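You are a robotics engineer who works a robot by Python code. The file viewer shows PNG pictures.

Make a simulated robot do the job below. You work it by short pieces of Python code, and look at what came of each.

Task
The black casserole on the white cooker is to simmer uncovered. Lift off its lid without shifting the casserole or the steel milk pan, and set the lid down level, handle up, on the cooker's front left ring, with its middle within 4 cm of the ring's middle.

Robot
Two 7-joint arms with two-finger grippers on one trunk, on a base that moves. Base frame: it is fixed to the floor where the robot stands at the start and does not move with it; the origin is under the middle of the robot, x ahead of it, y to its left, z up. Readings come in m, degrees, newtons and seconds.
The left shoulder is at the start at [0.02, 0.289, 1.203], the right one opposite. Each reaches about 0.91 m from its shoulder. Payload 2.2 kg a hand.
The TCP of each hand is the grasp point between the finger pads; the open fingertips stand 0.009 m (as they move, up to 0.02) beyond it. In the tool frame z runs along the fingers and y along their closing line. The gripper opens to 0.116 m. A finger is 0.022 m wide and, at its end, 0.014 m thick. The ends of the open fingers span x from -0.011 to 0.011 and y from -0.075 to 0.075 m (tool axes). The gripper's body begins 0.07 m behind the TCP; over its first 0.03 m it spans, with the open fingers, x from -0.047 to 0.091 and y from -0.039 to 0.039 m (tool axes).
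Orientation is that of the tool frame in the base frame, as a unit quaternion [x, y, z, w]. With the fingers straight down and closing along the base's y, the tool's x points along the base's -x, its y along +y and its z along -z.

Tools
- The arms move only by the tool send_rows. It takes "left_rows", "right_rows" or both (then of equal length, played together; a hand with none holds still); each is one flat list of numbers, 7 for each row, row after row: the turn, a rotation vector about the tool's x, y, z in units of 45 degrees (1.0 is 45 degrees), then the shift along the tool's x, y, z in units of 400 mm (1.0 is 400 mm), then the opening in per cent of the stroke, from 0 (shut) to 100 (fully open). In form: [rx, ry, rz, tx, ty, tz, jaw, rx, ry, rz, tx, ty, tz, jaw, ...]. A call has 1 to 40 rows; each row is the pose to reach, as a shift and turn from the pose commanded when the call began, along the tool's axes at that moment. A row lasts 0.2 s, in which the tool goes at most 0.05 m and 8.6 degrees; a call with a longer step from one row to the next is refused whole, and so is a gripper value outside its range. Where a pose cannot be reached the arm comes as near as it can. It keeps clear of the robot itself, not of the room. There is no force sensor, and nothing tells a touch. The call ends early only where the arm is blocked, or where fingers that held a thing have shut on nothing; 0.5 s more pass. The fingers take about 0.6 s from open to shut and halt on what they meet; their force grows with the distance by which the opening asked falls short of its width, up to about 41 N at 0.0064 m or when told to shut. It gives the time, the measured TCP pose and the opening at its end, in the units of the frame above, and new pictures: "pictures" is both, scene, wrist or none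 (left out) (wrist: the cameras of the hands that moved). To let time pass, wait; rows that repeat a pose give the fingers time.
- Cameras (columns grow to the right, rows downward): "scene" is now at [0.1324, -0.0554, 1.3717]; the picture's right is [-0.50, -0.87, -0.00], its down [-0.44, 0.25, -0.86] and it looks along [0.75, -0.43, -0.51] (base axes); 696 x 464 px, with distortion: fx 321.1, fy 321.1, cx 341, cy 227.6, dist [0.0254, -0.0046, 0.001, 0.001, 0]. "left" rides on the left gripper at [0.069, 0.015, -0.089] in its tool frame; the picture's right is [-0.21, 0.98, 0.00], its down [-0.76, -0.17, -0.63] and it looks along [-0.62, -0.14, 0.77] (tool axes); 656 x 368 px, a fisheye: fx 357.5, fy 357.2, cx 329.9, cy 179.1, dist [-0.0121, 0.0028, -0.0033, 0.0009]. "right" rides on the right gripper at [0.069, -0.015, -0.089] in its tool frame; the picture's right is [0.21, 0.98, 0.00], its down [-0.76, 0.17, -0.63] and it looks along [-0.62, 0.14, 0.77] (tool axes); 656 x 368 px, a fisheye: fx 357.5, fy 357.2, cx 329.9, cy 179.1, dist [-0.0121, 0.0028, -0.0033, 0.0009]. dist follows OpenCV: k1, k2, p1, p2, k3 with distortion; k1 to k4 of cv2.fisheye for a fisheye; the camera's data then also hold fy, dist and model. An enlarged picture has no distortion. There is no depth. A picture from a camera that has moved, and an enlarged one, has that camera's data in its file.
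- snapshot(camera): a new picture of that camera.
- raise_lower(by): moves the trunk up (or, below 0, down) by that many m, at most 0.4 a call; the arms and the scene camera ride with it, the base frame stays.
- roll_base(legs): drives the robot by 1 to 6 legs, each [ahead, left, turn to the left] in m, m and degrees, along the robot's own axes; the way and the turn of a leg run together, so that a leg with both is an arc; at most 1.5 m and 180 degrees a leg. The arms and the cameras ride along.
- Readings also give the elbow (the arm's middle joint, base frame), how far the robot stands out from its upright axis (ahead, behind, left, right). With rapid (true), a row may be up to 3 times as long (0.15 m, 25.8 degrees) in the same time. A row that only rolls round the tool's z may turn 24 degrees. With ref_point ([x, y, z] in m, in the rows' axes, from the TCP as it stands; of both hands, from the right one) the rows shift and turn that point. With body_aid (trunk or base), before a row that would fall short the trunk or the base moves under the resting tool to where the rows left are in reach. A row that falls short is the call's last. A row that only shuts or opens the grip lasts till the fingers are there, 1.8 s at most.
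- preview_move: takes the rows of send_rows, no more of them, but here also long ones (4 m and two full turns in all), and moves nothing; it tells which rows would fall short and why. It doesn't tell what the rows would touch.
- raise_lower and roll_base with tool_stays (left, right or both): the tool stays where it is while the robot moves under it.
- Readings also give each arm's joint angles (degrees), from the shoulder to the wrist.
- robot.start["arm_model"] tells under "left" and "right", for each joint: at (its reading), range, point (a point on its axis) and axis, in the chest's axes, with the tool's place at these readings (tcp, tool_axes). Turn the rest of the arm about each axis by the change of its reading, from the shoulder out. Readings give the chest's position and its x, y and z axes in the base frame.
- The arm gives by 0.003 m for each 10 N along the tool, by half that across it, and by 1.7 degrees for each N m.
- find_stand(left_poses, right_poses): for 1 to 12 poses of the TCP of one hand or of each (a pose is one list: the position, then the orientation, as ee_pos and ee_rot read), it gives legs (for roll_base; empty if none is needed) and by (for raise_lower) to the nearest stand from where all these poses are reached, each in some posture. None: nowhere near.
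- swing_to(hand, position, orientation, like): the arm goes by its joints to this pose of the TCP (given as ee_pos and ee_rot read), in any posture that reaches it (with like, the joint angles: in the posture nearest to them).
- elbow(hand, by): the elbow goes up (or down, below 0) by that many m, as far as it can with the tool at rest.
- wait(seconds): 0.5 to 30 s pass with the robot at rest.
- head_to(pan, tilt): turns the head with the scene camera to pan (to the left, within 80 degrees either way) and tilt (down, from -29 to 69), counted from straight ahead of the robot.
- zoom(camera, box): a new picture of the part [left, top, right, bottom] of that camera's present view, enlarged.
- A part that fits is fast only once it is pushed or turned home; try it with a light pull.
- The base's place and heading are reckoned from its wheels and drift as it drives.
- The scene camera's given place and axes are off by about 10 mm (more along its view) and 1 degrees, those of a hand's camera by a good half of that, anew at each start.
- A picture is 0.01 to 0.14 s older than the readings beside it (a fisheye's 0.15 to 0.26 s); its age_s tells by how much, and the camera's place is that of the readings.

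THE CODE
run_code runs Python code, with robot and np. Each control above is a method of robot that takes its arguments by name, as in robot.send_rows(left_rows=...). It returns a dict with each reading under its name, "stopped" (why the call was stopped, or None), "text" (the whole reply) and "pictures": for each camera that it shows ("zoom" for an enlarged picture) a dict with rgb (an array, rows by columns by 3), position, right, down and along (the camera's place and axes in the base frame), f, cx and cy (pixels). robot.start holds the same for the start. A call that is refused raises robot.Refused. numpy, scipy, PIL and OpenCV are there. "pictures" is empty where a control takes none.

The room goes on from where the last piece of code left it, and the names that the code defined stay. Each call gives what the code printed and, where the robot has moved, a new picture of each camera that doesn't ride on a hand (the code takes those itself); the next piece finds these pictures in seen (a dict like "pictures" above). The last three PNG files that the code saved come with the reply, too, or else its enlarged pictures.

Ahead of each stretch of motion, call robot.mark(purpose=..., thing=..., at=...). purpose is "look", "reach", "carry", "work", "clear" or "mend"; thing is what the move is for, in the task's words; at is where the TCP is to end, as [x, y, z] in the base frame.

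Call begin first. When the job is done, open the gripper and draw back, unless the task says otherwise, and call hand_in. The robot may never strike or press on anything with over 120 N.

Request:
begin()

```text
The code runs in /workdir/runs/start0.
clock: 0.0
left_ee_pos: [0.4746, -0.0163, 1.218]
left_ee_rot: [0.0, 1.0, 0.0, 0.0]
left_grip_width: 0.1142
left_joint angles: [147.3, -7.4, 43.3, 77.4, -17.7, -73.9, 46.0]
left_elbow: [0.2327, 0.2202, 1.4902]
right_ee_pos: [0.342, -0.3292, 1.2913]
right_ee_rot: [0.0, 1.0, 0.001, -0.001]
right_grip_width: 0.1142
right_joint angles: [159.3, 54.0, 57.0, 113.4, 133.7, 100.8, -128.1]
right_elbow: [0.1185, -0.5674, 1.4182]
trunk travel left (down, up): [-0.346, 0.144]
robot x, y, heading: [-0.0011, 0.0005, 0.3]
stands out: [0.528, 0.301, 0.35, 0.653]
chest position: [0.0031, -0.0039, 1.2021]
chest axes: [[1.0, 0.0, -0.0032], [0.0, 1.0, 0.0028], [0.0032, -0.0028, 1.0]]
head pan, tilt: [-29.9, 30.2]
at 0 s; pictures: scene
```

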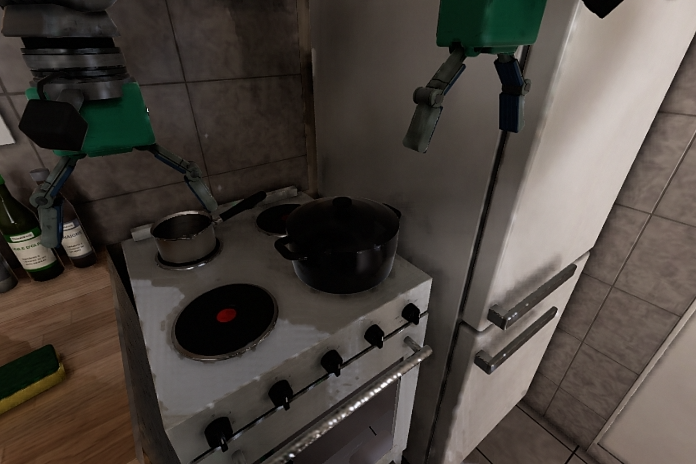

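```python
from PIL import Image
import cv2
print(robot.start.keys())
print({k:v for k,v in robot.start['pictures']['scene'].items() if k!='rgb'})
print(robot.start['arm_model'])
S0=robot.start['pictures']['scene']
z=robot.zoom(camera='scene',box=[255,170,425,310])
Z1=z['pictures']['zoom']
print(z['text'])
print({k:v for k,v in Z1.items() if k!='rgb'}, Z1['rgb'].shape)
Image.fromarray(Z1['rgb']).save('z1.png')
l=robot.snapshot(camera='left'); L0=l['pictures']['left']; Image.fromarray(L0['rgb']).save('l0.png')
r=robot.snapshot(camera='right'); R0=r['pictures']['right']; Image.fromarray(R0['rgb']).save('r0.png')
print({k:v for k,v in L0.items() if k!='rgb'})
print({k:v for k,v in R0.items() if k!='rgb'})
```

```text
dict_keys(['stopped', 'text', 'clock', 'left_ee_pos', 'left_ee_rot', 'left_grip_width', 'left_joint angles', 'left_elbow', 'right_ee_pos', 'right_ee_rot', 'right_grip_width', 'right_joint angles', 'right_elbow', 'trunk travel left (down, up)', 'robot x, y, heading', 'stands out', 'chest position', 'chest axes', 'head pan, tilt', 'pictures', 'arm_model'])
{'position': array([ 0.1324, -0.0554,  1.3717]), 'right': array([-4.981e-01, -8.671e-01, -8.000e-04]), 'down': array([-0.4385,  0.2528, -0.8624]), 'along': array([ 0.748 , -0.4292, -0.5061]), 'f': 321.1, 'cx': 341.0, 'cy': 227.6, 'fy': 321.1, 'dist': array([ 0.0254, -0.0046,  0.001 ,  0.001 ,  0.    ]), 'model': 'radial', 'age_s': 0.025}
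{'left': {'at': [147.34, -7.45, 43.32, 77.38, -17.65, -73.9, 46.04], 'range': [[-66.0, 170.0], [-23.0, 147.0], [-147.0, 147.0], [2.0, 144.0], [-164.0, 164.0], [-115.0, 115.0], [-172.0, 172.0]], 'point': [[0.0161, 0.219, 0.0005], [0.0161, 0.292, 0.0003], [0.0743, 0.2781, 0.0917], [0.2276, 0.2243, 0.2904], [0.3119, 0.1506, 0.2901], [0.4647, -0.0077, 0.2285], [0.465, -0.008, 0.1735]], 'axis': [[0.0, -1.0, 0.0028], [-0.8436, 0.0015, 0.5369], [-0.5324, 0.1273, -0.8369], [0.6294, 0.7206, -0.2908], [-0.6687, 0.6929, 0.2698], [-0.7198, -0.6942, -0.0012], [-0.0064, 0.0048, 1.0]], 'slides': [False, False, False, False, False, False, False], 'tcp': [0.466, -0.0087, 0.0208], 'tool_axes': [[-1.0, -0.0001, -0.0064], [0.0, 1.0, -0.0048], [0.0064, -0.0048, -1.0]]}, 'right': {'at': [159.28, 53.96, 57.01, 113.37, 133.67, 100.8, -128.06], 'range': [[-66.0, 170.0], [-23.0, 147.0], [-147.0, 147.0], [2.0, 144.0], [-164.0, 164.0], [-115.0, 115.0], [-172.0, 172.0]], 'point': [[0.0161, -0.2122, 0.0017], [0.0161, -0.2852, 0.0019], [0.0386, -0.3733, 0.0623], [0.1146, -0.5635, 0.2171], [0.1948, -0.4973, 0.2586], [0.3329, -0.3204, 0.3014], [0.3332, -0.3206, 0.2464]], 'axis': [[0.0, -1.0, 0.0028], [0.9365, -0.001, -0.3508], [0.2064, -0.8071, 0.5532], [-0.6311, 0.3223, 0.7056], [0.6046, 0.7742, 0.1871], [-0.7873, 0.6165, -0.0072], [0.0055, -0.0047, -1.0]], 'slides': [False, False, False, False, False, False, False], 'tcp': [0.3341, -0.3213, 0.0937], 'tool_axes': [[-1.0, 0.0, -0.0055], [0.0001, 1.0, -0.0047], [0.0055, -0.0047, -1.0]]}}
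3.29 times; it has an f, cx and cy of its own
{'position': array([ 0.1324, -0.0554,  1.3717]), 'right': array([-4.981e-01, -8.671e-01, -8.000e-04]), 'down': array([-0.4385,  0.2528, -0.8624]), 'along': array([ 0.748 , -0.4292, -0.5061]), 'f': 1056.2, 'cx': 351.4, 'cy': 189.3, 'age_s': 0.025} (460, 696, 3)
{'position': array([4.0570e-01, 4.0000e-04, 1.3081e+00]), 'right': array([0.2151, 0.9766, 0.0016]), 'down': array([ 0.7554, -0.1675,  0.6335]), 'along': array([ 0.6189, -0.1351, -0.7737]), 'f': 357.5, 'cx': 329.9, 'cy': 179.1, 'fy': 357.2, 'dist': array([-0.0121,  0.0028, -0.0033,  0.0009]), 'model': 'fisheye', 'age_s': 0.231}
{'position': array([ 0.2745, -0.3436,  1.38  ]), 'right': array([-2.147e-01,  9.767e-01,  5.000e-04]), 'down': array([0.7574, 0.1661, 0.6315]), 'along': array([ 0.6167,  0.136 , -0.7753]), 'f': 357.5, 'cx': 329.9, 'cy': 179.1, 'fy': 357.2, 'dist': array([-0.0121,  0.0028, -0.0033,  0.0009]), 'model': 'fisheye', 'age_s': 0.196}
at 0 s; pictures: z1.png, l0.png, r0.png
```

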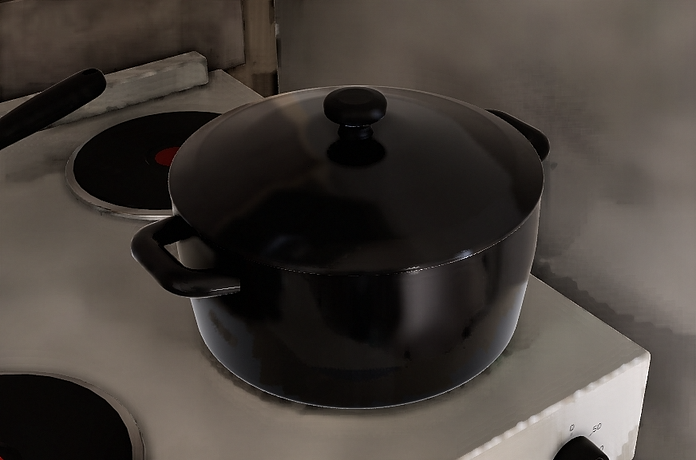

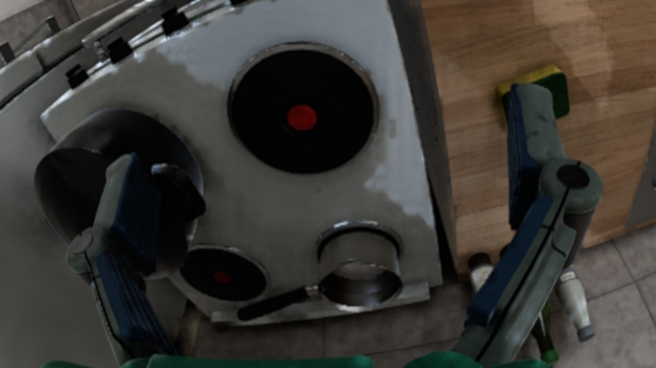

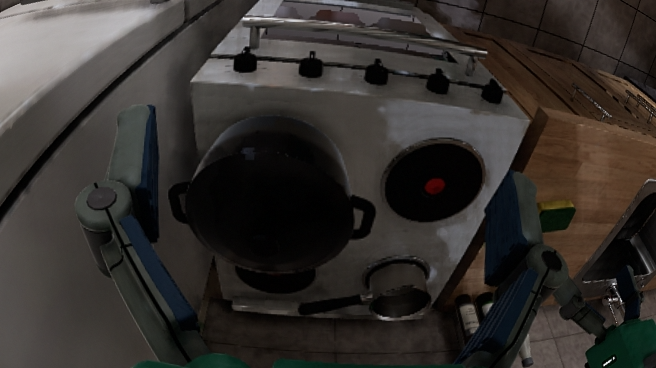

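```python
def show(p,name,gam=0.5,scale=1):
    a=(255*(p['rgb']/255.)**gam).astype(np.uint8)
    im=Image.fromarray(a)
    if scale!=1: im=im.resize((int(im.width*scale),int(im.height*scale)),Image.BICUBIC)
    im.save(name)
def info(p): print({k:v for k,v in p.items() if k!='rgb'},p['rgb'].shape)
ZR=robot.zoom(camera='right',box=[160,105,385,295])['pictures']['zoom']; info(ZR); show(ZR,'zr.png',0.45,1.5)
ZL=robot.zoom(camera='left',box=[20,95,230,290])['pictures']['zoom']; info(ZL); show(ZL,'zl.png',0.45,1.5)
ZK=robot.zoom(camera='scene',box=[305,185,385,240])['pictures']['zoom']; info(ZK); show(ZK,'zk.png',0.45,1.5)
```

```text
{'position': array([ 0.2745, -0.3436,  1.38  ]), 'right': array([-2.147e-01,  9.767e-01,  5.000e-04]), 'down': array([0.7574, 0.1661, 0.6315]), 'along': array([ 0.6167,  0.136 , -0.7753]), 'f': 937.6, 'cx': 504.6, 'cy': 262.9, 'age_s': 0.196} (656, 656, 3)
{'position': array([4.0570e-01, 4.0000e-04, 1.3081e+00]), 'right': array([0.2151, 0.9766, 0.0016]), 'down': array([ 0.7554, -0.1675,  0.6335]), 'along': array([ 0.6189, -0.1351, -0.7737]), 'f': 672.6, 'cx': 849.1, 'cy': 288.5, 'age_s': 0.231} (656, 656, 3)
{'position': array([ 0.1324, -0.0554,  1.3717]), 'right': array([-4.981e-01, -8.671e-01, -8.000e-04]), 'down': array([-0.4385,  0.2528, -0.8624]), 'along': array([ 0.748 , -0.4292, -0.5061]), 'f': 2686.1, 'cx': 314.9, 'cy': 356.0, 'age_s': 0.025} (460, 696, 3)
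at 0 s; pictures: zr.png, zl.png, zk.png
```

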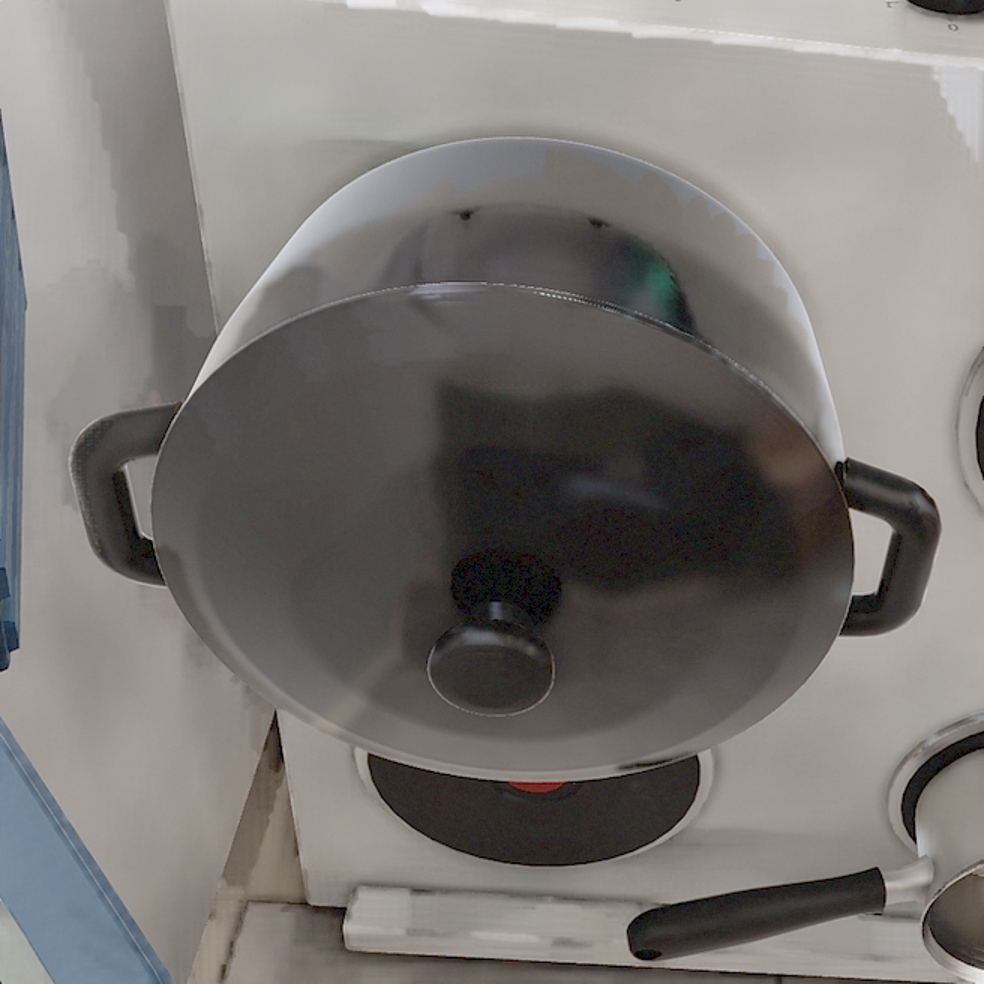

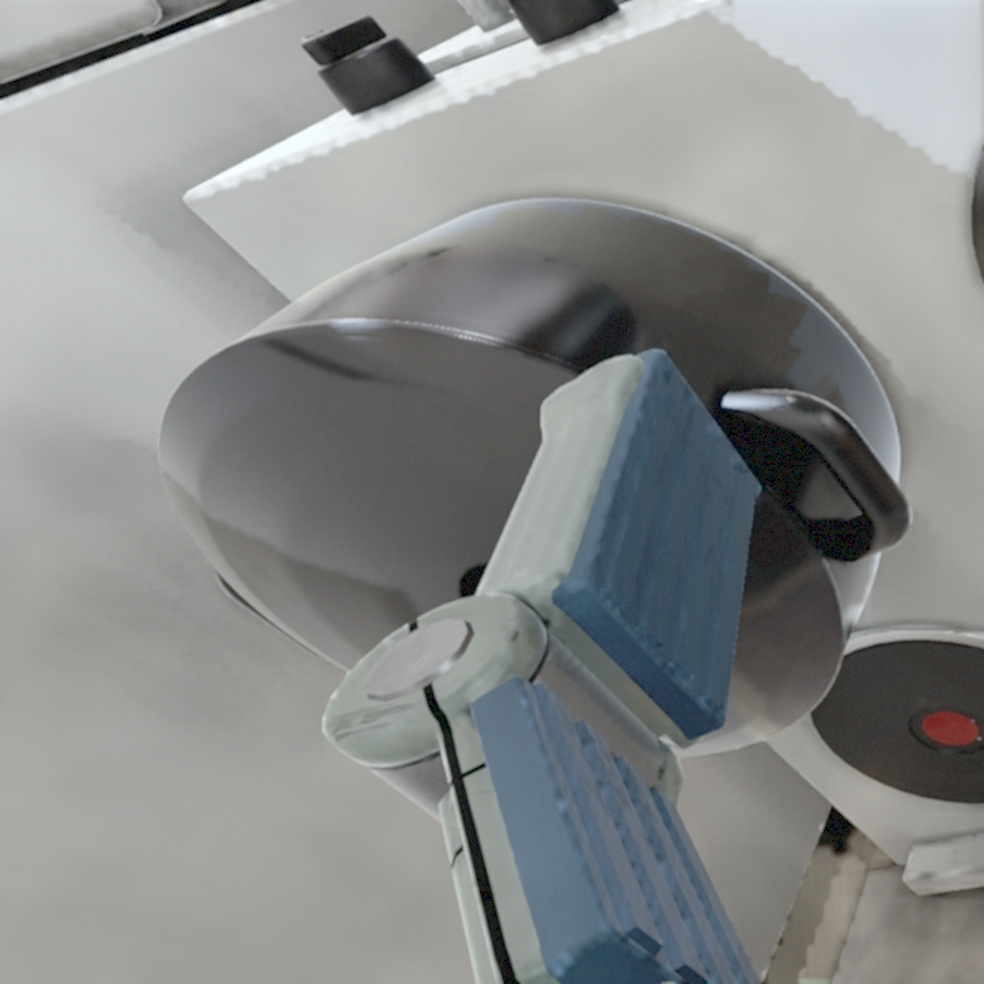

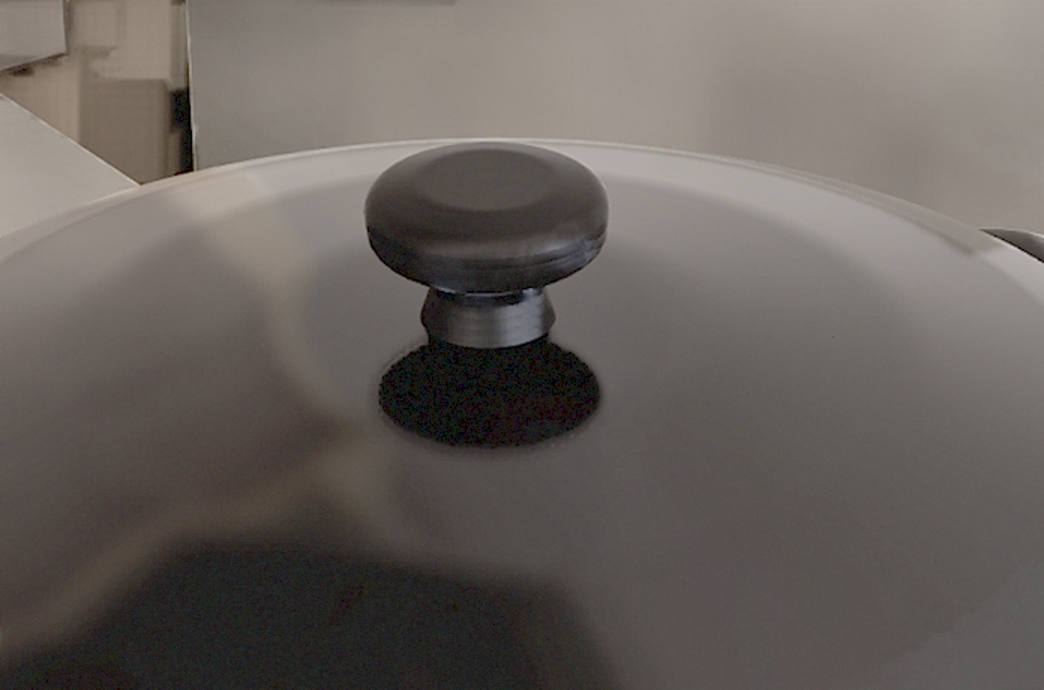

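```python
ZR2=robot.zoom(camera='right',box=[370,125,500,235])['pictures']['zoom']; info(ZR2); show(ZR2,'zr2.png',0.6,1.5)
ZL2=robot.zoom(camera='left',box=[215,30,395,190])['pictures']['zoom']; info(ZL2); show(ZL2,'zl2.png',0.6,1.5)
ZS2=robot.zoom(camera='scene',box=[160,272,295,372])['pictures']['zoom']; info(ZS2); show(ZS2,'zs2.png',0.6,1.5)
def ray(p,u,v):
    f=p['f'];fy=p.get('fy',f)
    K=np.array([[f,0,p['cx']],[0,fy,p['cy']],[0,0,1.]])
    pt=np.array([[[u,v]]],float)
    if p.get('model')=='fisheye': x,y=cv2.fisheye.undistortPoints(pt,K,np.array(p['dist'],float))[0,0]
    elif p.get('model')=='radial': x,y=cv2.undistortPoints(pt,K,np.array(p['dist'],float))[0,0]
    else: x,y=(u-p['cx'])/f,(v-p['cy'])/fy
    d=x*p['right']+y*p['down']+p['along']
    return np.array(p['position']),d/np.linalg.norm(d)
def tri(rs):
    A=np.zeros((3,3));b=np.zeros(3)
    for o,d in rs:
        M=np.eye(3)-np.outer(d,d);A+=M;b+=M@o
    x=np.linalg.solve(A,b)
    return x,[round(float(np.linalg.norm(np.cross(x-o,d))),4) for o,d in rs]
def onz(r,z):
    o,d=r;return o+d*(z-o[2])/d[2]
def proj(p,X):
    X=np.atleast_2d(X)-p['position']
    C=np.stack([X@p['right'],X@p['down'],X@p['along']],1)
    f=p['f'];fy=p.get('fy',f)
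    K=np.array([[f,0,p['cx']],[0,fy,p['cy']],[0,0,1.]])
    if p.get('model')=='fisheye': return cv2.fisheye.projectPoints(C[None],np.zeros(3),np.zeros(3),K,np.array(p['dist'],float))[0][0]
    if p.get('model')=='radial': return cv2.projectPoints(C,np.zeros(3),np.zeros(3),K,np.array(p['dist'],float))[0][:,0]
    return np.stack([f*C[:,0]/C[:,2]+p['cx'],fy*C[:,1]/C[:,2]+p['cy']],1)
def red(p):
    a=p['rgb'].astype(float);m=(a[...,0]>40)&(a[...,0]>2.5*a[...,1])&(a[...,0]>2.5*a[...,2])
    n,lab,st,c=cv2.connectedComponentsWithStats(m.astype(np.uint8))
    i=1+np.argmax(st[1:,4]);return c[i],st[i]
rs=[]
for p in (ZR2,ZL2,ZS2):
    c,st=red(p);print(c,st);rs.append(ray(p,*c))
print('all',tri(rs));print('RL',tri(rs[:2]));print('LS',tri(rs[1:]));print('RS',tri([rs[0],rs[2]]))
kr=[ray(ZR,491/1.5,667/1.5),ray(ZK,486/1.5,216/1.5)]
print('knob',tri(kr))
```

```text
{'position': array([ 0.2745, -0.3436,  1.38  ]), 'right': array([-2.147e-01,  9.767e-01,  5.000e-04]), 'down': array([0.7574, 0.1661, 0.6315]), 'along': array([ 0.6167,  0.136 , -0.7753]), 'f': 1603.0, 'cx': -180.6, 'cy': 323.5, 'age_s': 0.196} (656, 656, 3)
{'position': array([4.0570e-01, 4.0000e-04, 1.3081e+00]), 'right': array([0.2151, 0.9766, 0.0016]), 'down': array([ 0.7554, -0.1675,  0.6335]), 'along': array([ 0.6189, -0.1351, -0.7737]), 'f': 1188.0, 'cx': 422.8, 'cy': 583.7, 'age_s': 0.231} (656, 656, 3)
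{'position': array([ 0.1324, -0.0554,  1.3717]), 'right': array([-4.981e-01, -8.671e-01, -8.000e-04]), 'down': array([-0.4385,  0.2528, -0.8624]), 'along': array([ 0.748 , -0.4292, -0.5061]), 'f': 1482.8, 'cx': 868.9, 'cy': -203.1, 'age_s': 0.025} (460, 696, 3)
[305.92889138 356.46995147] [ 258  320   97   73 5358]
[329.16021283 376.8989063 ] [ 280  333   99   88 6766]
[341.65572254 199.35098266] [ 297  168   90   64 4325]
all (array([ 0.61187763, -0.08325526,  0.92699078]), [0.0011, 0.0054, 0.0048])
RL (array([ 0.61447031, -0.08057916,  0.91988078]), [0.002, 0.002])
LS (array([ 0.60673755, -0.08178625,  0.93383249]), [0.0048, 0.0048])
RS (array([ 0.60887718, -0.08681207,  0.93267418]), [0.0013, 0.0013])
knob (array([ 0.64021545, -0.35051491,  1.08506783]), [0.0017, 0.0017])
at 0 s; pictures: zr2.png, zl2.png, zs2.png
```

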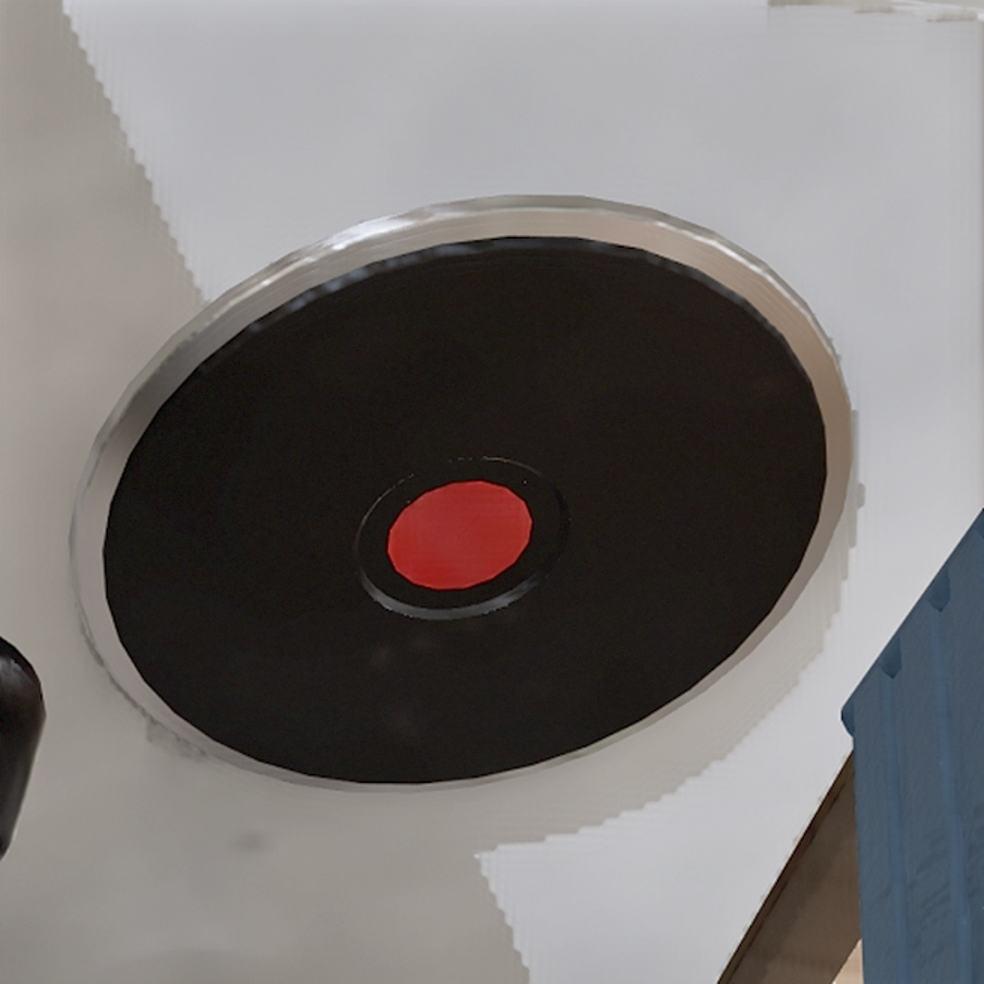

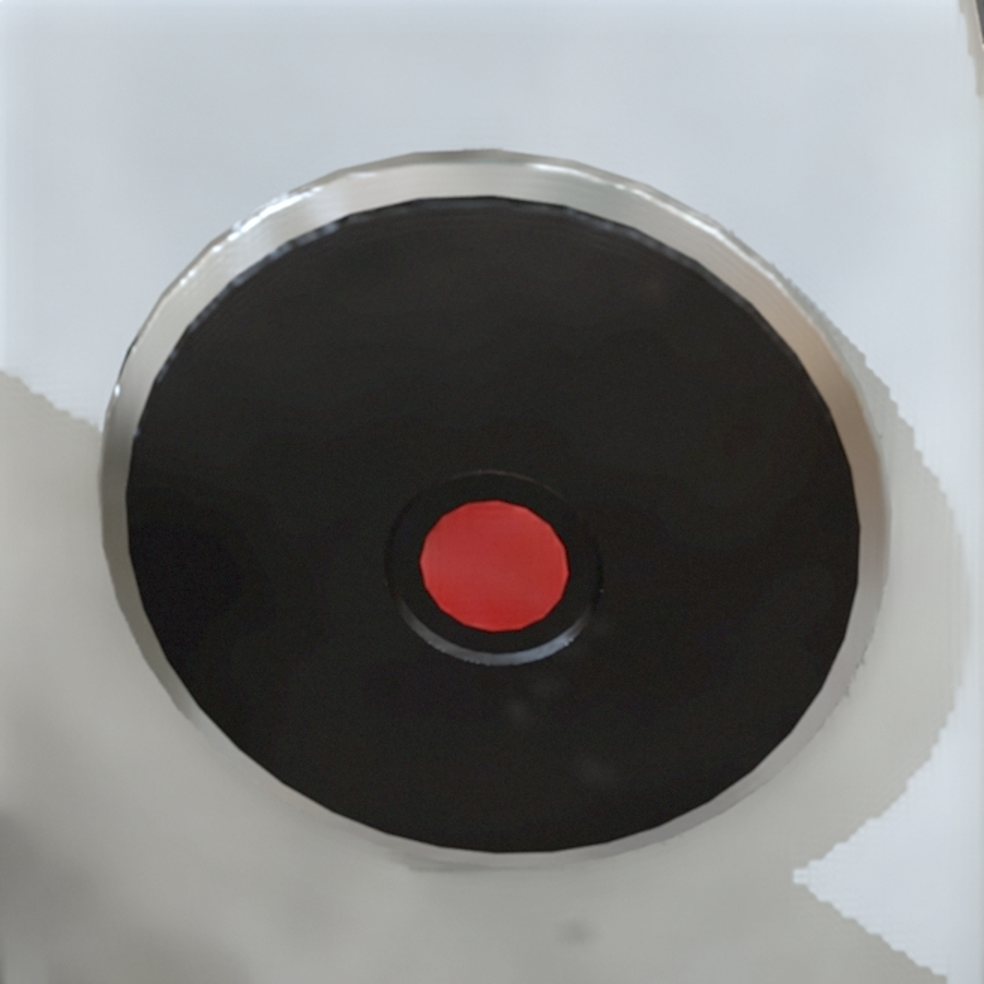

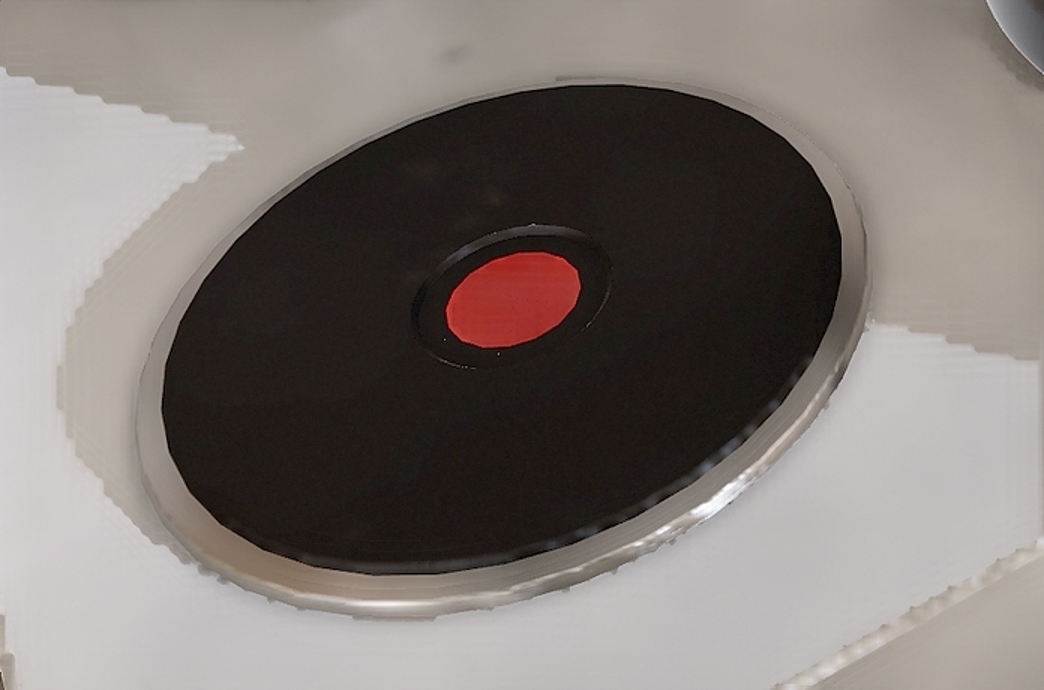

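```python
ZR3=robot.zoom(camera='right',box=[280,225,450,335])['pictures']['zoom']; info(ZR3); show(ZR3,'zr3.png',0.55,1.5)
ZL3=robot.zoom(camera='left',box=[165,205,420,340])['pictures']['zoom']; info(ZL3); show(ZL3,'zl3.png',0.55,1.5)
ZS3=robot.zoom(camera='scene',box=[135,175,315,285])['pictures']['zoom']; info(ZS3); show(ZS3,'zs3.png',0.55,1.5)
```

```text
{'position': array([ 0.2745, -0.3436,  1.38  ]), 'right': array([-2.147e-01,  9.767e-01,  5.000e-04]), 'down': array([0.7574, 0.1661, 0.6315]), 'along': array([ 0.6167,  0.136 , -0.7753]), 'f': 1245.4, 'cx': 187.3, 'cy': -57.2, 'age_s': 0.196} (656, 656, 3)
{'position': array([4.0570e-01, 4.0000e-04, 1.3081e+00]), 'right': array([0.2151, 0.9766, 0.0016]), 'down': array([ 0.7554, -0.1675,  0.6335]), 'along': array([ 0.6189, -0.1351, -0.7737]), 'f': 800.6, 'cx': 433.3, 'cy': 87.1, 'age_s': 0.231} (656, 656, 3)
{'position': array([ 0.1324, -0.0554,  1.3717]), 'right': array([-4.981e-01, -8.671e-01, -8.000e-04]), 'down': array([-0.4385,  0.2528, -0.8624]), 'along': array([ 0.748 , -0.4292, -0.5061]), 'f': 1252.6, 'cx': 797.3, 'cy': 220.5, 'age_s': 0.025} (460, 696, 3)
at 0 s; pictures: zr3.png, zl3.png, zs3.png
```

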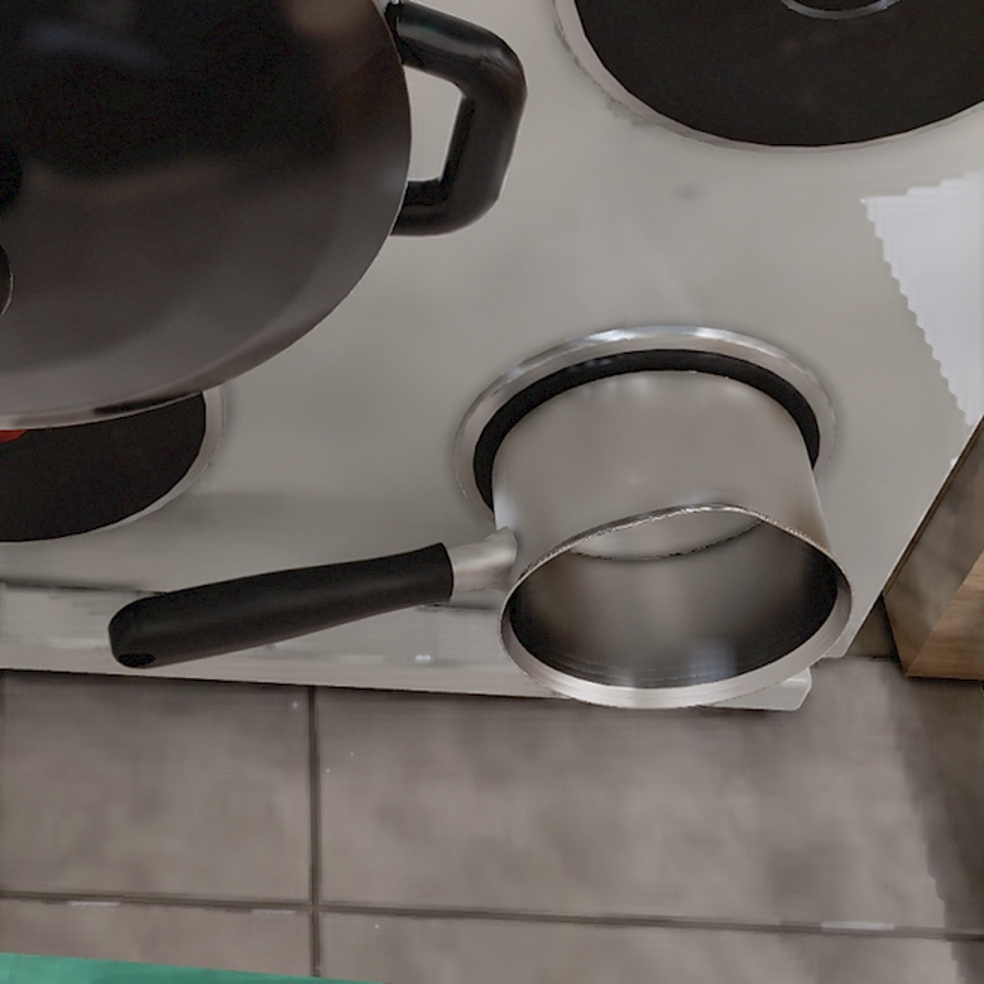

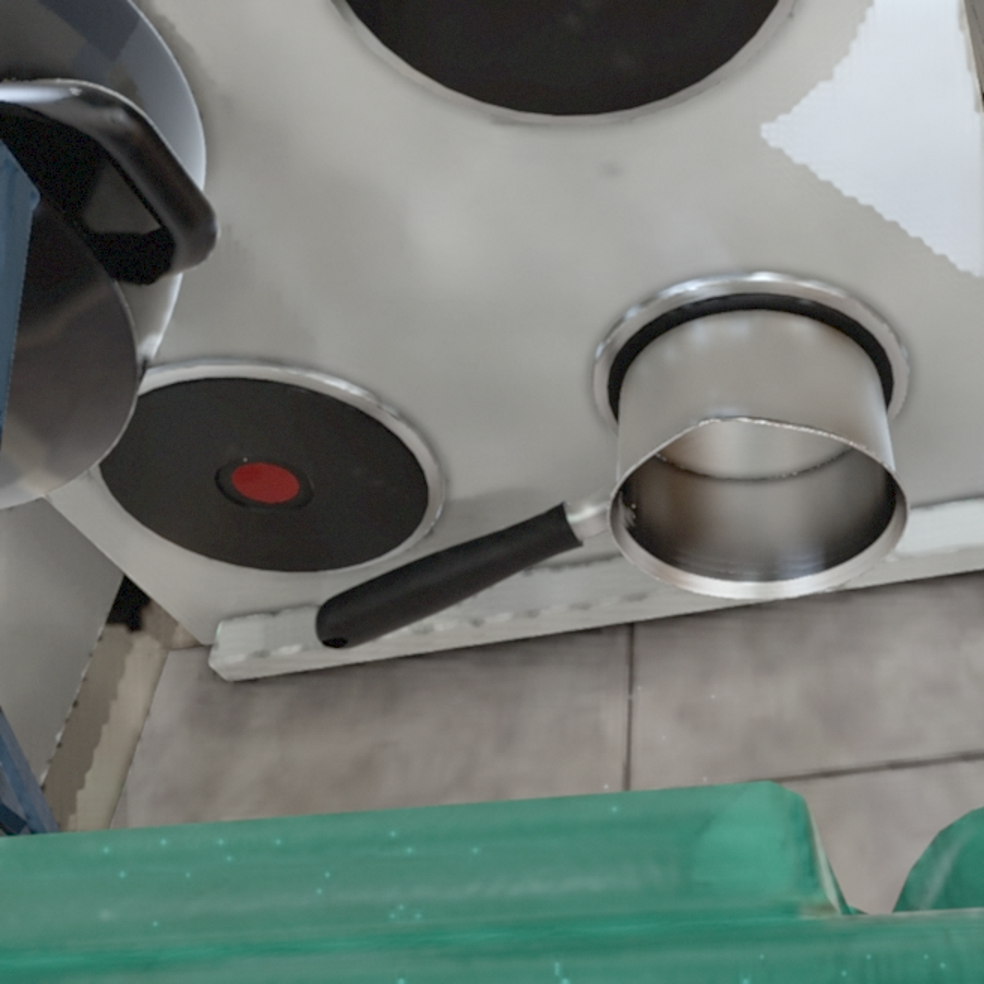

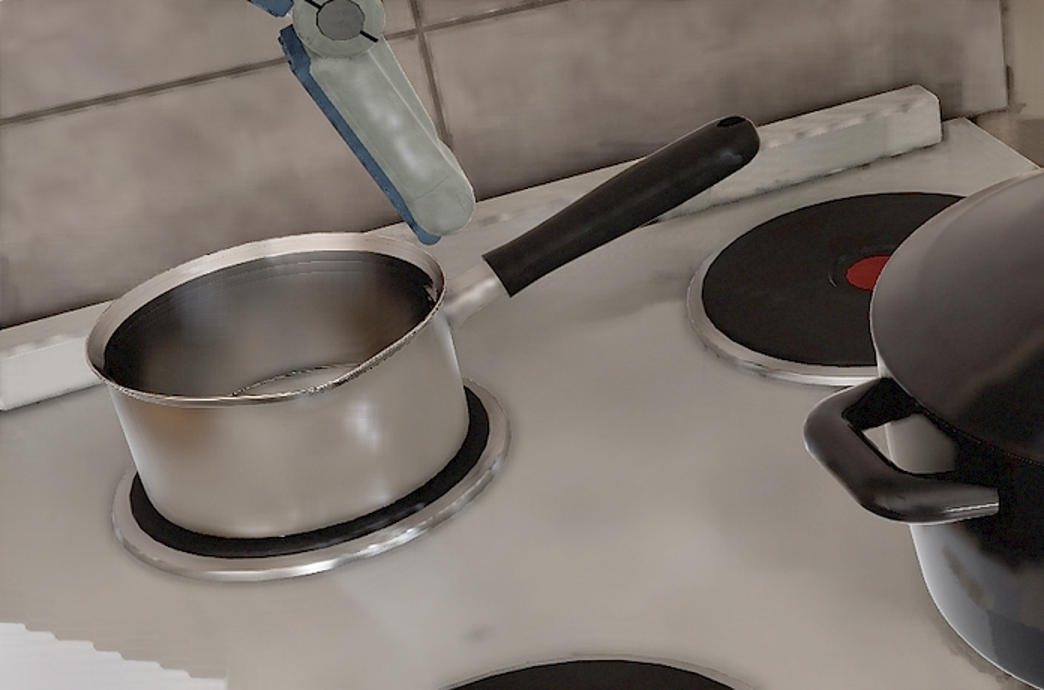

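```python
from scipy.optimize import least_squares
from scipy.spatial.transform import Rotation as Rot
def sc(pts,s=1.5): return (np.array(pts,float)+0.5)/s-0.5
circ={ # name: init (x,y,z,r)
 'lid':[0.64,-0.35,1.04,0.12],'knob':[0.64,-0.35,1.085,0.02],'steel':[0.612,-0.083,0.92,0.1],'steelBL':[0.85,-0.06,0.92,0.08]}
cobs=[('lid','R',ZR,sc([(152,510),(160,450),(181,405),(240,350),(320,307),(420,285),(480,282),(560,293),(640,315),(720,352),(790,412),(835,470),(853,540),(849,610),(820,665),(760,722),(700,753),(620,775),(540,781),(450,772),(360,746),(280,708),(210,649),(165,585)])),
('lid','S',Z1,sc([(168,180),(175,155),(200,127),(250,102),(300,90),(350,85),(400,87),(450,97),(500,118),(530,143),(544,175),(538,203),(510,235),(470,256),(410,270),(350,274),(290,269),(240,256),(172,203)],1)),
('lid','L',ZL,sc([(159,450),(170,400),(200,365),(250,336),(340,319),(420,324),(500,343),(570,367),(175,510),(220,575),(280,625),(340,665),(700,755),(770,738),(820,700),(844,640),(830,570)])),
('steel','R',ZR2,sc([(69,540),(90,445),(150,355),(205,303),(300,245),(400,212),(520,195),(650,207),(760,255),(830,340),(856,440),(835,550),(130,695),(85,625)])),
('steel','L',ZL2,sc([(99,490),(115,385),(160,295),(260,205),(380,160),(490,149),(620,175),(740,240),(840,350),(888,480),(880,610),(110,570),(170,700)])),
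('steel','S',ZS2,sc([(137,430),(150,490),(200,556),(280,598),(400,617),(520,602),(650,555),(760,480),(840,380),(872,280),(850,185),(150,345)])),
('steelBL','R',ZR3,sc([(455,460),(475,405),(530,360),(600,333),(680,326),(760,342),(815,380),(834,430),(470,500)])),
('steelBL','L',ZL3,sc([(594,385),(608,335),(660,293),(760,272),(840,288),(890,325),(909,375),(900,410),(610,425)])),
('steelBL','S',ZS3,sc([(112,510),(125,547),(170,572),(240,581),(330,571),(420,537),(485,485),(510,435),(495,398)])),
]
pts={'red':[(c,p,red(p)[0]) for c,p in (('R',ZR2),('L',ZL2),('S',ZS2))],
 'tip':[('R',ZR2,sc((476,855))),('L',ZL2,sc((794,878))),('S',ZS2,sc((244,147)))],
 'spot':[('R',ZR2,sc((249,840))),('L',ZL2,sc((574,932))),('S',ZS2,sc((455,53)))],
 'hole':[('R',ZR3,sc((136,660))),('L',ZL3,sc((336,642))),('S',ZS3,sc((731,122)))],
 'tile':[('R',ZR3,sc((315,906))),('S',ZS3,sc((421,30)))],
 'corner':[('L',ZL,sc((184,197))),('S',Z1,sc((650,353),1))],
 'knobc':[('R',ZR,sc((491,667))),('S',ZK,sc((486,216)))],
 'barend':[('R',ZR,sc((346,949))),('L',ZL3,sc((226,681))),('S',ZS3,sc((918,85)))],
}
del circ['knob']
def corr(p,e):
    q=dict(p);M=np.stack([p['right'],p['down'],p['along']],1)
    M2=M@Rot.from_rotvec(e[3:]).as_matrix()
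    q['position']=p['position']+M@e[:3];q['right'],q['down'],q['along']=M2.T
    return q
sig={'S':np.r_[.006,.006,.01,[np.radians(.6)]*3],'R':np.r_[.0035,.0035,.005,[np.radians(.35)]*3],'L':np.r_[.0035,.0035,.005,[np.radians(.35)]*3]}
def solve():
    cn=list(circ);pn=list(pts)
    x0=np.r_[np.zeros(18),np.ravel([circ[k] for k in cn]),np.ravel([tri([ray(p,*uv) for c,p,uv in pts[k]])[0] for k in pn])]
    def un(x):
        E={c:x[6*i:6*i+6] for i,c in enumerate('SRL')}
        C={k:x[18+4*i:22+4*i] for i,k in enumerate(cn)}
        o=18+4*len(cn);P={k:x[o+3*i:o+3*i+3] for i,k in enumerate(pn)}
        return E,C,P
    def res(x):
        E,C,P=un(x);r=[]
        for c in 'SRL': r+=list(E[c]/sig[c])
        for k,c,p,uv in cobs:
            q=corr(p,E[c])
            for u in uv:
                X=onz(ray(q,*u),C[k][2]);r.append((np.linalg.norm(X[:2]-C[k][:2])-C[k][3])/0.001)
        for k in pn:
            for c,p,uv in pts[k]:
                o,d=ray(corr(p,E[c]),*uv);r+=list(np.cross(P[k]-o,d)/(0.0004 if k in('red','knobc') else 0.001))
        r+=list((P['knobc'][:2]-C['lid'][:2])/0.0007)
        r+=list((P['red'][:2]-C['steel'][:2])/0.0007)
        return np.array(r)
    s=least_squares(res,x0,loss='soft_l1',x_scale=0.01)
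    cov=np.linalg.inv(s.jac.T@s.jac);sd=un(np.sqrt(np.diag(cov)))
    E,C,P=un(s.x)
    np.set_printoptions(precision=4,suppress=True)
    print('rms',np.sqrt(np.mean(s.fun**2)))
    for c in E: print(c,E[c][:3],np.degrees(E[c][3:]))
    for k in C: print(k,C[k],sd[1][k])
    for k in P: print(k,P[k],sd[2][k])
    return E,C,P
E,C,P=solve()
```

```text
rms 0.5937032236045471
S [ 0.0051  0.0002 -0.0068] [-0.5804 -0.3274  0.3098]
R [0.0044 0.0002 0.0003] [0.408  0.0468 0.2175]
L [-0.0017  0.0013  0.0037] [ 0.5435 -0.2515 -1.1653]
lid [ 0.6327 -0.347   1.0414  0.1188] [0.0076 0.0063 0.007  0.0024]
steel [ 0.6051 -0.0825  0.9238  0.0948] [0.007  0.0037 0.0091 0.0019]
steelBL [ 0.878  -0.0542  0.9196  0.0778] [0.0124 0.0045 0.0096 0.0016]
red [ 0.6052 -0.0824  0.9288] [0.007  0.0037 0.009 ]
tip [ 0.72   -0.0268  0.9198] [0.0094 0.0042 0.0096]
spot [ 0.7271 -0.091   0.9214] [0.0094 0.004  0.0095]
hole [ 0.8985 -0.2555  1.0238] [0.0129 0.0055 0.0076]
tile [ 1.0581 -0.1532  1.0333] [0.0167 0.0052 0.0079]
corner [ 0.4989 -0.493   0.9218] [0.0059 0.0093 0.0096]
knobc [ 0.6328 -0.3471  1.0837] [0.0076 0.0062 0.0062]
barend [ 1.065  -0.4085  0.9459] [0.017  0.0082 0.0095]
at 0 s; pictures: none, as the robot has not moved
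```

```python
def cr(c,p,u,v,s=1.5): return ray(corr(p,E[c]),*sc((u,v),s))
# pot handle outline at several heights
for z in (1.01,1.02,1.03):
    print('z',z)
    for c,p,uvs in (('R',ZR,[(925,492),(941,530),(925,595),(900,626)]),('L',ZL,[(830,402),(870,445),(911,510),(900,542)]),('S',ZS3,[(804,435),(830,470),(865,508)])):
        print(c,[np.round(onz(cr(c,p,*u),z)[:2],3).tolist() for u in uvs])
# knob
d=(P['knobc']-corr(ZK,E['S'])['position'])@ZK['along'];print('knob dia',244/1.5/ZK['f']*d,'stem',135/1.5/ZK['f']*d)
def z_on_axis(r,xy):
    o,dd=r;t=((xy-o[:2])@dd[:2])/(dd[:2]@dd[:2]);return (o+t*dd)
print('knob top',z_on_axis(cr('S',ZK,486,180),P['knobc'][:2]),'stem base',z_on_axis(cr('S',ZK,488,319),P['knobc'][:2]))
# fridge gap as vertical line
def bearing(r): o,d=r;return o[:2],d[:2]/np.linalg.norm(d[:2])
for u in [(529,52),(497,160),(462,315)]: print('S gap',bearing(cr('S',S0,*u,1)))
for u in [(578,5),(530,160),(482,325)]: print('S edge',bearing(cr('S',S0,*u,1)))
for u in [(5,205),(90,100),(180,25)]: print('R gap',bearing(cr('R',R0,*u,1)))
def x2(a,b):
    t=np.linalg.solve(np.stack([a[1],-b[1]],1),b[0]-a[0]);return a[0]+t[0]*a[1]
print('gap',x2(bearing(cr('S',S0,497,160,1)),bearing(cr('R',R0,90,100,1))))
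def mkrows(p0,q0,poses):
    R0_=Rot.from_quat(q0);out=[]
    for p,q,j in poses:
        rv=(R0_.inv()*Rot.from_quat(q)).as_rotvec(degrees=True)/45
        t=R0_.inv().apply(np.array(p)-p0)/0.4
        out+=list(rv)+list(t)+[j]
    return [float(v) for v in out]
st=robot.start
QD=[0,1,0,0]
pr=np.array(st['right_ee_pos']);qr=st['right_ee_rot'];pl=np.array(st['left_ee_pos']);ql=st['left_ee_rot']
way=[[0.633,-0.347,1.16],[0.633,-0.347,1.09],[0.633,-0.347,1.14],[0.60,-0.05,1.14],[0.60,-0.05,1.03],[0.605,-0.08,0.97],[0.605,-0.08,1.12]]
pv=robot.preview_move(right_rows=mkrows(pr,qr,[(w,QD,60) for w in way]),left_rows=mkrows(pl,ql,[([0.42,0.22,1.23],QD,100)]*len(way)))
print(pv)
```

```text
z 1.01
R [[0.595, -0.207], [0.612, -0.196], [0.646, -0.191], [0.665, -0.196]]
L [[0.595, -0.213], [0.617, -0.207], [0.652, -0.206], [0.668, -0.219]]
S [[0.662, -0.204], [0.638, -0.204], [0.611, -0.207]]
z 1.02
R [[0.586, -0.21], [0.603, -0.199], [0.636, -0.195], [0.654, -0.2]]
L [[0.589, -0.206], [0.61, -0.2], [0.643, -0.199], [0.659, -0.211]]
S [[0.647, -0.2], [0.624, -0.2], [0.598, -0.203]]
z 1.03
R [[0.578, -0.214], [0.594, -0.203], [0.626, -0.199], [0.644, -0.204]]
L [[0.582, -0.199], [0.603, -0.194], [0.635, -0.193], [0.65, -0.204]]
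S [[0.633, -0.196], [0.61, -0.196], [0.585, -0.199]]
knob dia 0.039486523628003416 stem 0.021847052007296974
knob top [ 0.6328 -0.3471  1.0901] stem base [ 0.6327 -0.3472  1.0648]
S gap (array([ 0.1247, -0.0569]), array([ 0.5495, -0.8355]))
S gap (array([ 0.1247, -0.0569]), array([ 0.5568, -0.8306]))
S gap (array([ 0.1247, -0.0569]), array([ 0.5464, -0.8375]))
S edge (array([ 0.1247, -0.0569]), array([ 0.49  , -0.8717]))
S edge (array([ 0.1247, -0.0569]), array([ 0.4886, -0.8725]))
S edge (array([ 0.1247, -0.0569]), array([ 0.4825, -0.8759]))
R gap (array([ 0.2739, -0.3392]), array([ 0.6516, -0.7586]))
R gap (array([ 0.2739, -0.3392]), array([ 0.6334, -0.7738]))
R gap (array([ 0.2739, -0.3392]), array([ 0.6287, -0.7776]))
gap [ 0.495  -0.6092]
{'stopped': None, 'text': 'every row is in reach', 'every row is in reach': '', 'pictures': {}}
at 0 s; pictures: scene
```

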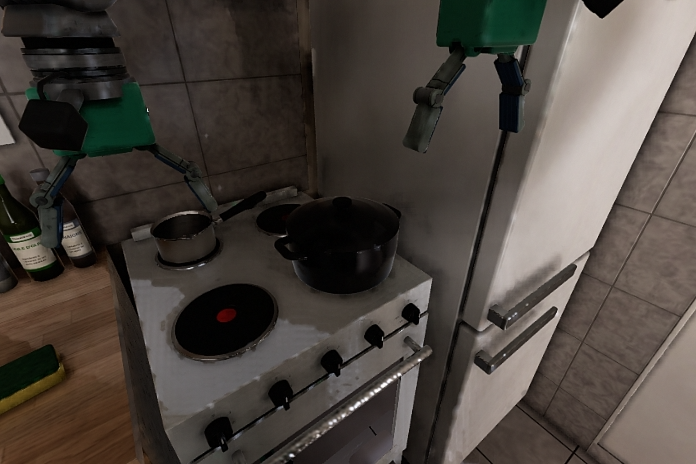

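```python
from math import comb
def bez(cp,n=200):
    cp=np.array(cp,float);k=len(cp)-1;t=np.linspace(0,1,n)[:,None]
    return sum(comb(k,i)*t**i*(1-t)**(k-i)*cp[i] for i in range(k+1))
def timed(path,n):
    s=np.r_[0,np.cumsum(np.linalg.norm(np.diff(path,axis=0),axis=1))]
    t=np.arange(1,n+1)/n;u=t*t*(3-2*t)
    out=np.stack([np.interp(u*s[-1],s,path[:,i]) for i in range(3)],1)
    print('max step',np.linalg.norm(np.diff(np.vstack([path[:1],out]),axis=0),axis=1).max())
    return out,u
pre=np.array([0.633,-0.347,1.145])
wr,u=timed(bez([pr,[0.52,-0.34,1.28],[0.633,-0.347,1.24],pre]),13)
wl,_=timed(bez([pl,[0.42,0.20,1.225]]),13)
robot.mark(purpose='reach',thing="the black casserole's lid",at=[0.633,-0.347,1.09])
st=robot.send_rows(right_rows=mkrows(pr,qr,[(w,QD,100-38*a) for w,a in zip(wr,u)]),left_rows=mkrows(pl,ql,[(w,QD,100) for w in wl]),pictures='both')
print(st['text'])
cmd=pre.copy()
R1=robot.snapshot(camera='right')['pictures']['right'];show(R1,'r1.png',0.5,1.5)
L1=robot.snapshot(camera='left')['pictures']['left'];show(L1,'l1.png',0.5,1.5)
print(proj(corr(R1,E['R']),P['knobc']),proj(corr(L1,E['L']),P['knobc']))
```

```text
max step 0.04110094464093735
max step 0.025702433061567036
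clock: 3.8
left_ee_pos: [0.4184, 0.2015, 1.2275]
left_ee_rot: [0.0, 1.0, 0.001, 0.0]
left_grip_width: 0.1142
left_joint angles: [163.1, 18.8, 31.9, 107.5, -26.5, -69.2, 37.9]
left_elbow: [0.1495, 0.3909, 1.5292]
right_ee_pos: [0.6313, -0.3474, 1.147]
right_ee_rot: [-0.001, 1.0, 0.001, 0.002]
right_grip_width: 0.0703
right_joint angles: [121.3, 31.2, 55.1, 63.5, 121.1, 87.1, -156.7]
right_elbow: [0.3064, -0.456, 1.3548]
left joints allow a turn about the tool's z of: [240.0, -150.0]
right joints allow a turn about the tool's z of: [340.0, -10.0]
trunk travel left (down, up): [-0.346, 0.144]
robot x, y, heading: [-0.0011, 0.0005, 0.3]
stands out: [0.682, 0.301, 0.464, 0.538]
chest position: [0.0039, -0.001, 1.2028]
chest axes: [[1.0, 0.0, -0.0039], [0.0, 1.0, 0.0008], [0.0039, -0.0008, 1.0]]
head pan, tilt: [-29.9, 30.2]
[[319.1448  93.278 ]] [[ 33.7009 272.1611]]
at 4 s; pictures: scene, r1.png, l1.png
```

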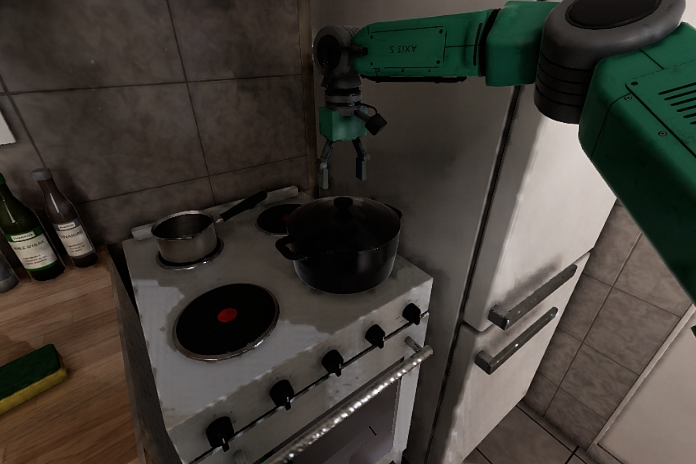

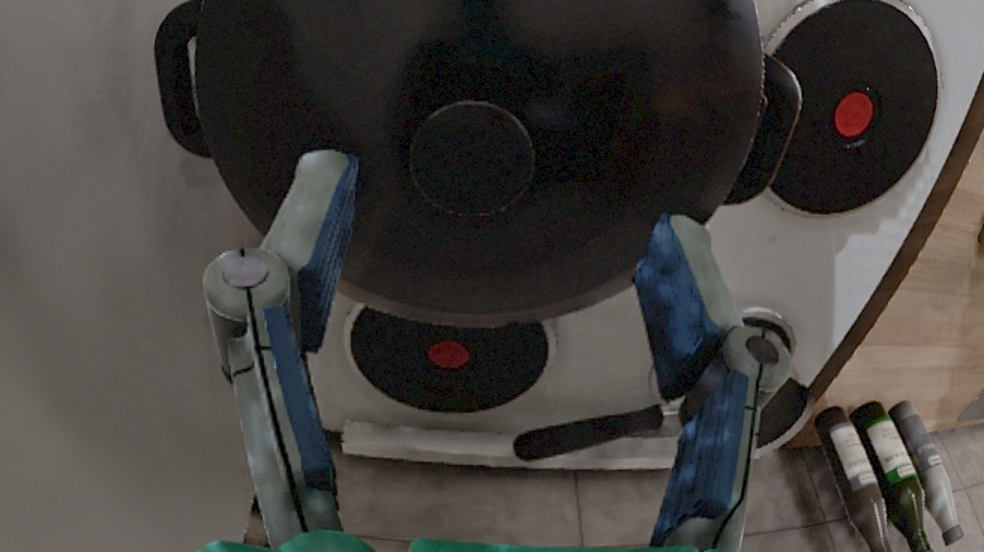

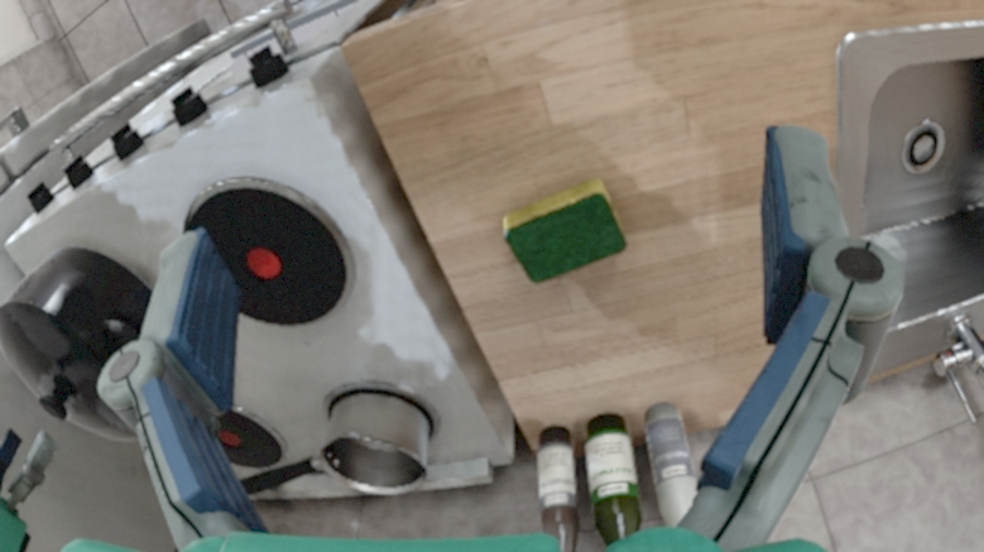

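```python
ZR4=robot.zoom(camera='right',box=[255,45,375,165])['pictures']['zoom']; show(ZR4,'zr4.png',0.4,1.5)
ZR5=robot.zoom(camera='right',box=[545,50,595,105])['pictures']['zoom']
ZR6=robot.zoom(camera='right',box=[270,215,330,260])['pictures']['zoom']
ZL5=robot.zoom(camera='left',box=[150,150,200,200])['pictures']['zoom']
ZL4=robot.zoom(camera='left',box=[0,235,80,345])['pictures']['zoom']; show(ZL4,'zl4.png',0.5,1.5)
ZS4=robot.zoom(camera='scene',box=[295,150,395,225])['pictures']['zoom']; show(ZS4,'zs4.png',0.5,1.5)
print(red(ZR5),red(ZR6),red(ZL5),red(ZL3))
```

```text
(array([292.5155, 337.785 ]), array([  148,   208,   291,   260, 52477], dtype=int32)) (array([326.2683, 320.1858]), array([  234,   260,   185,   121, 17289], dtype=int32)) (array([342.3094, 331.8541]), array([  254,   264,   178,   137, 18346], dtype=int32)) (array([176.5568, 321.471 ]), array([155, 309,  44,  26, 828], dtype=int32))
at 4 s; pictures: zr4.png, zl4.png, zs4.png
```

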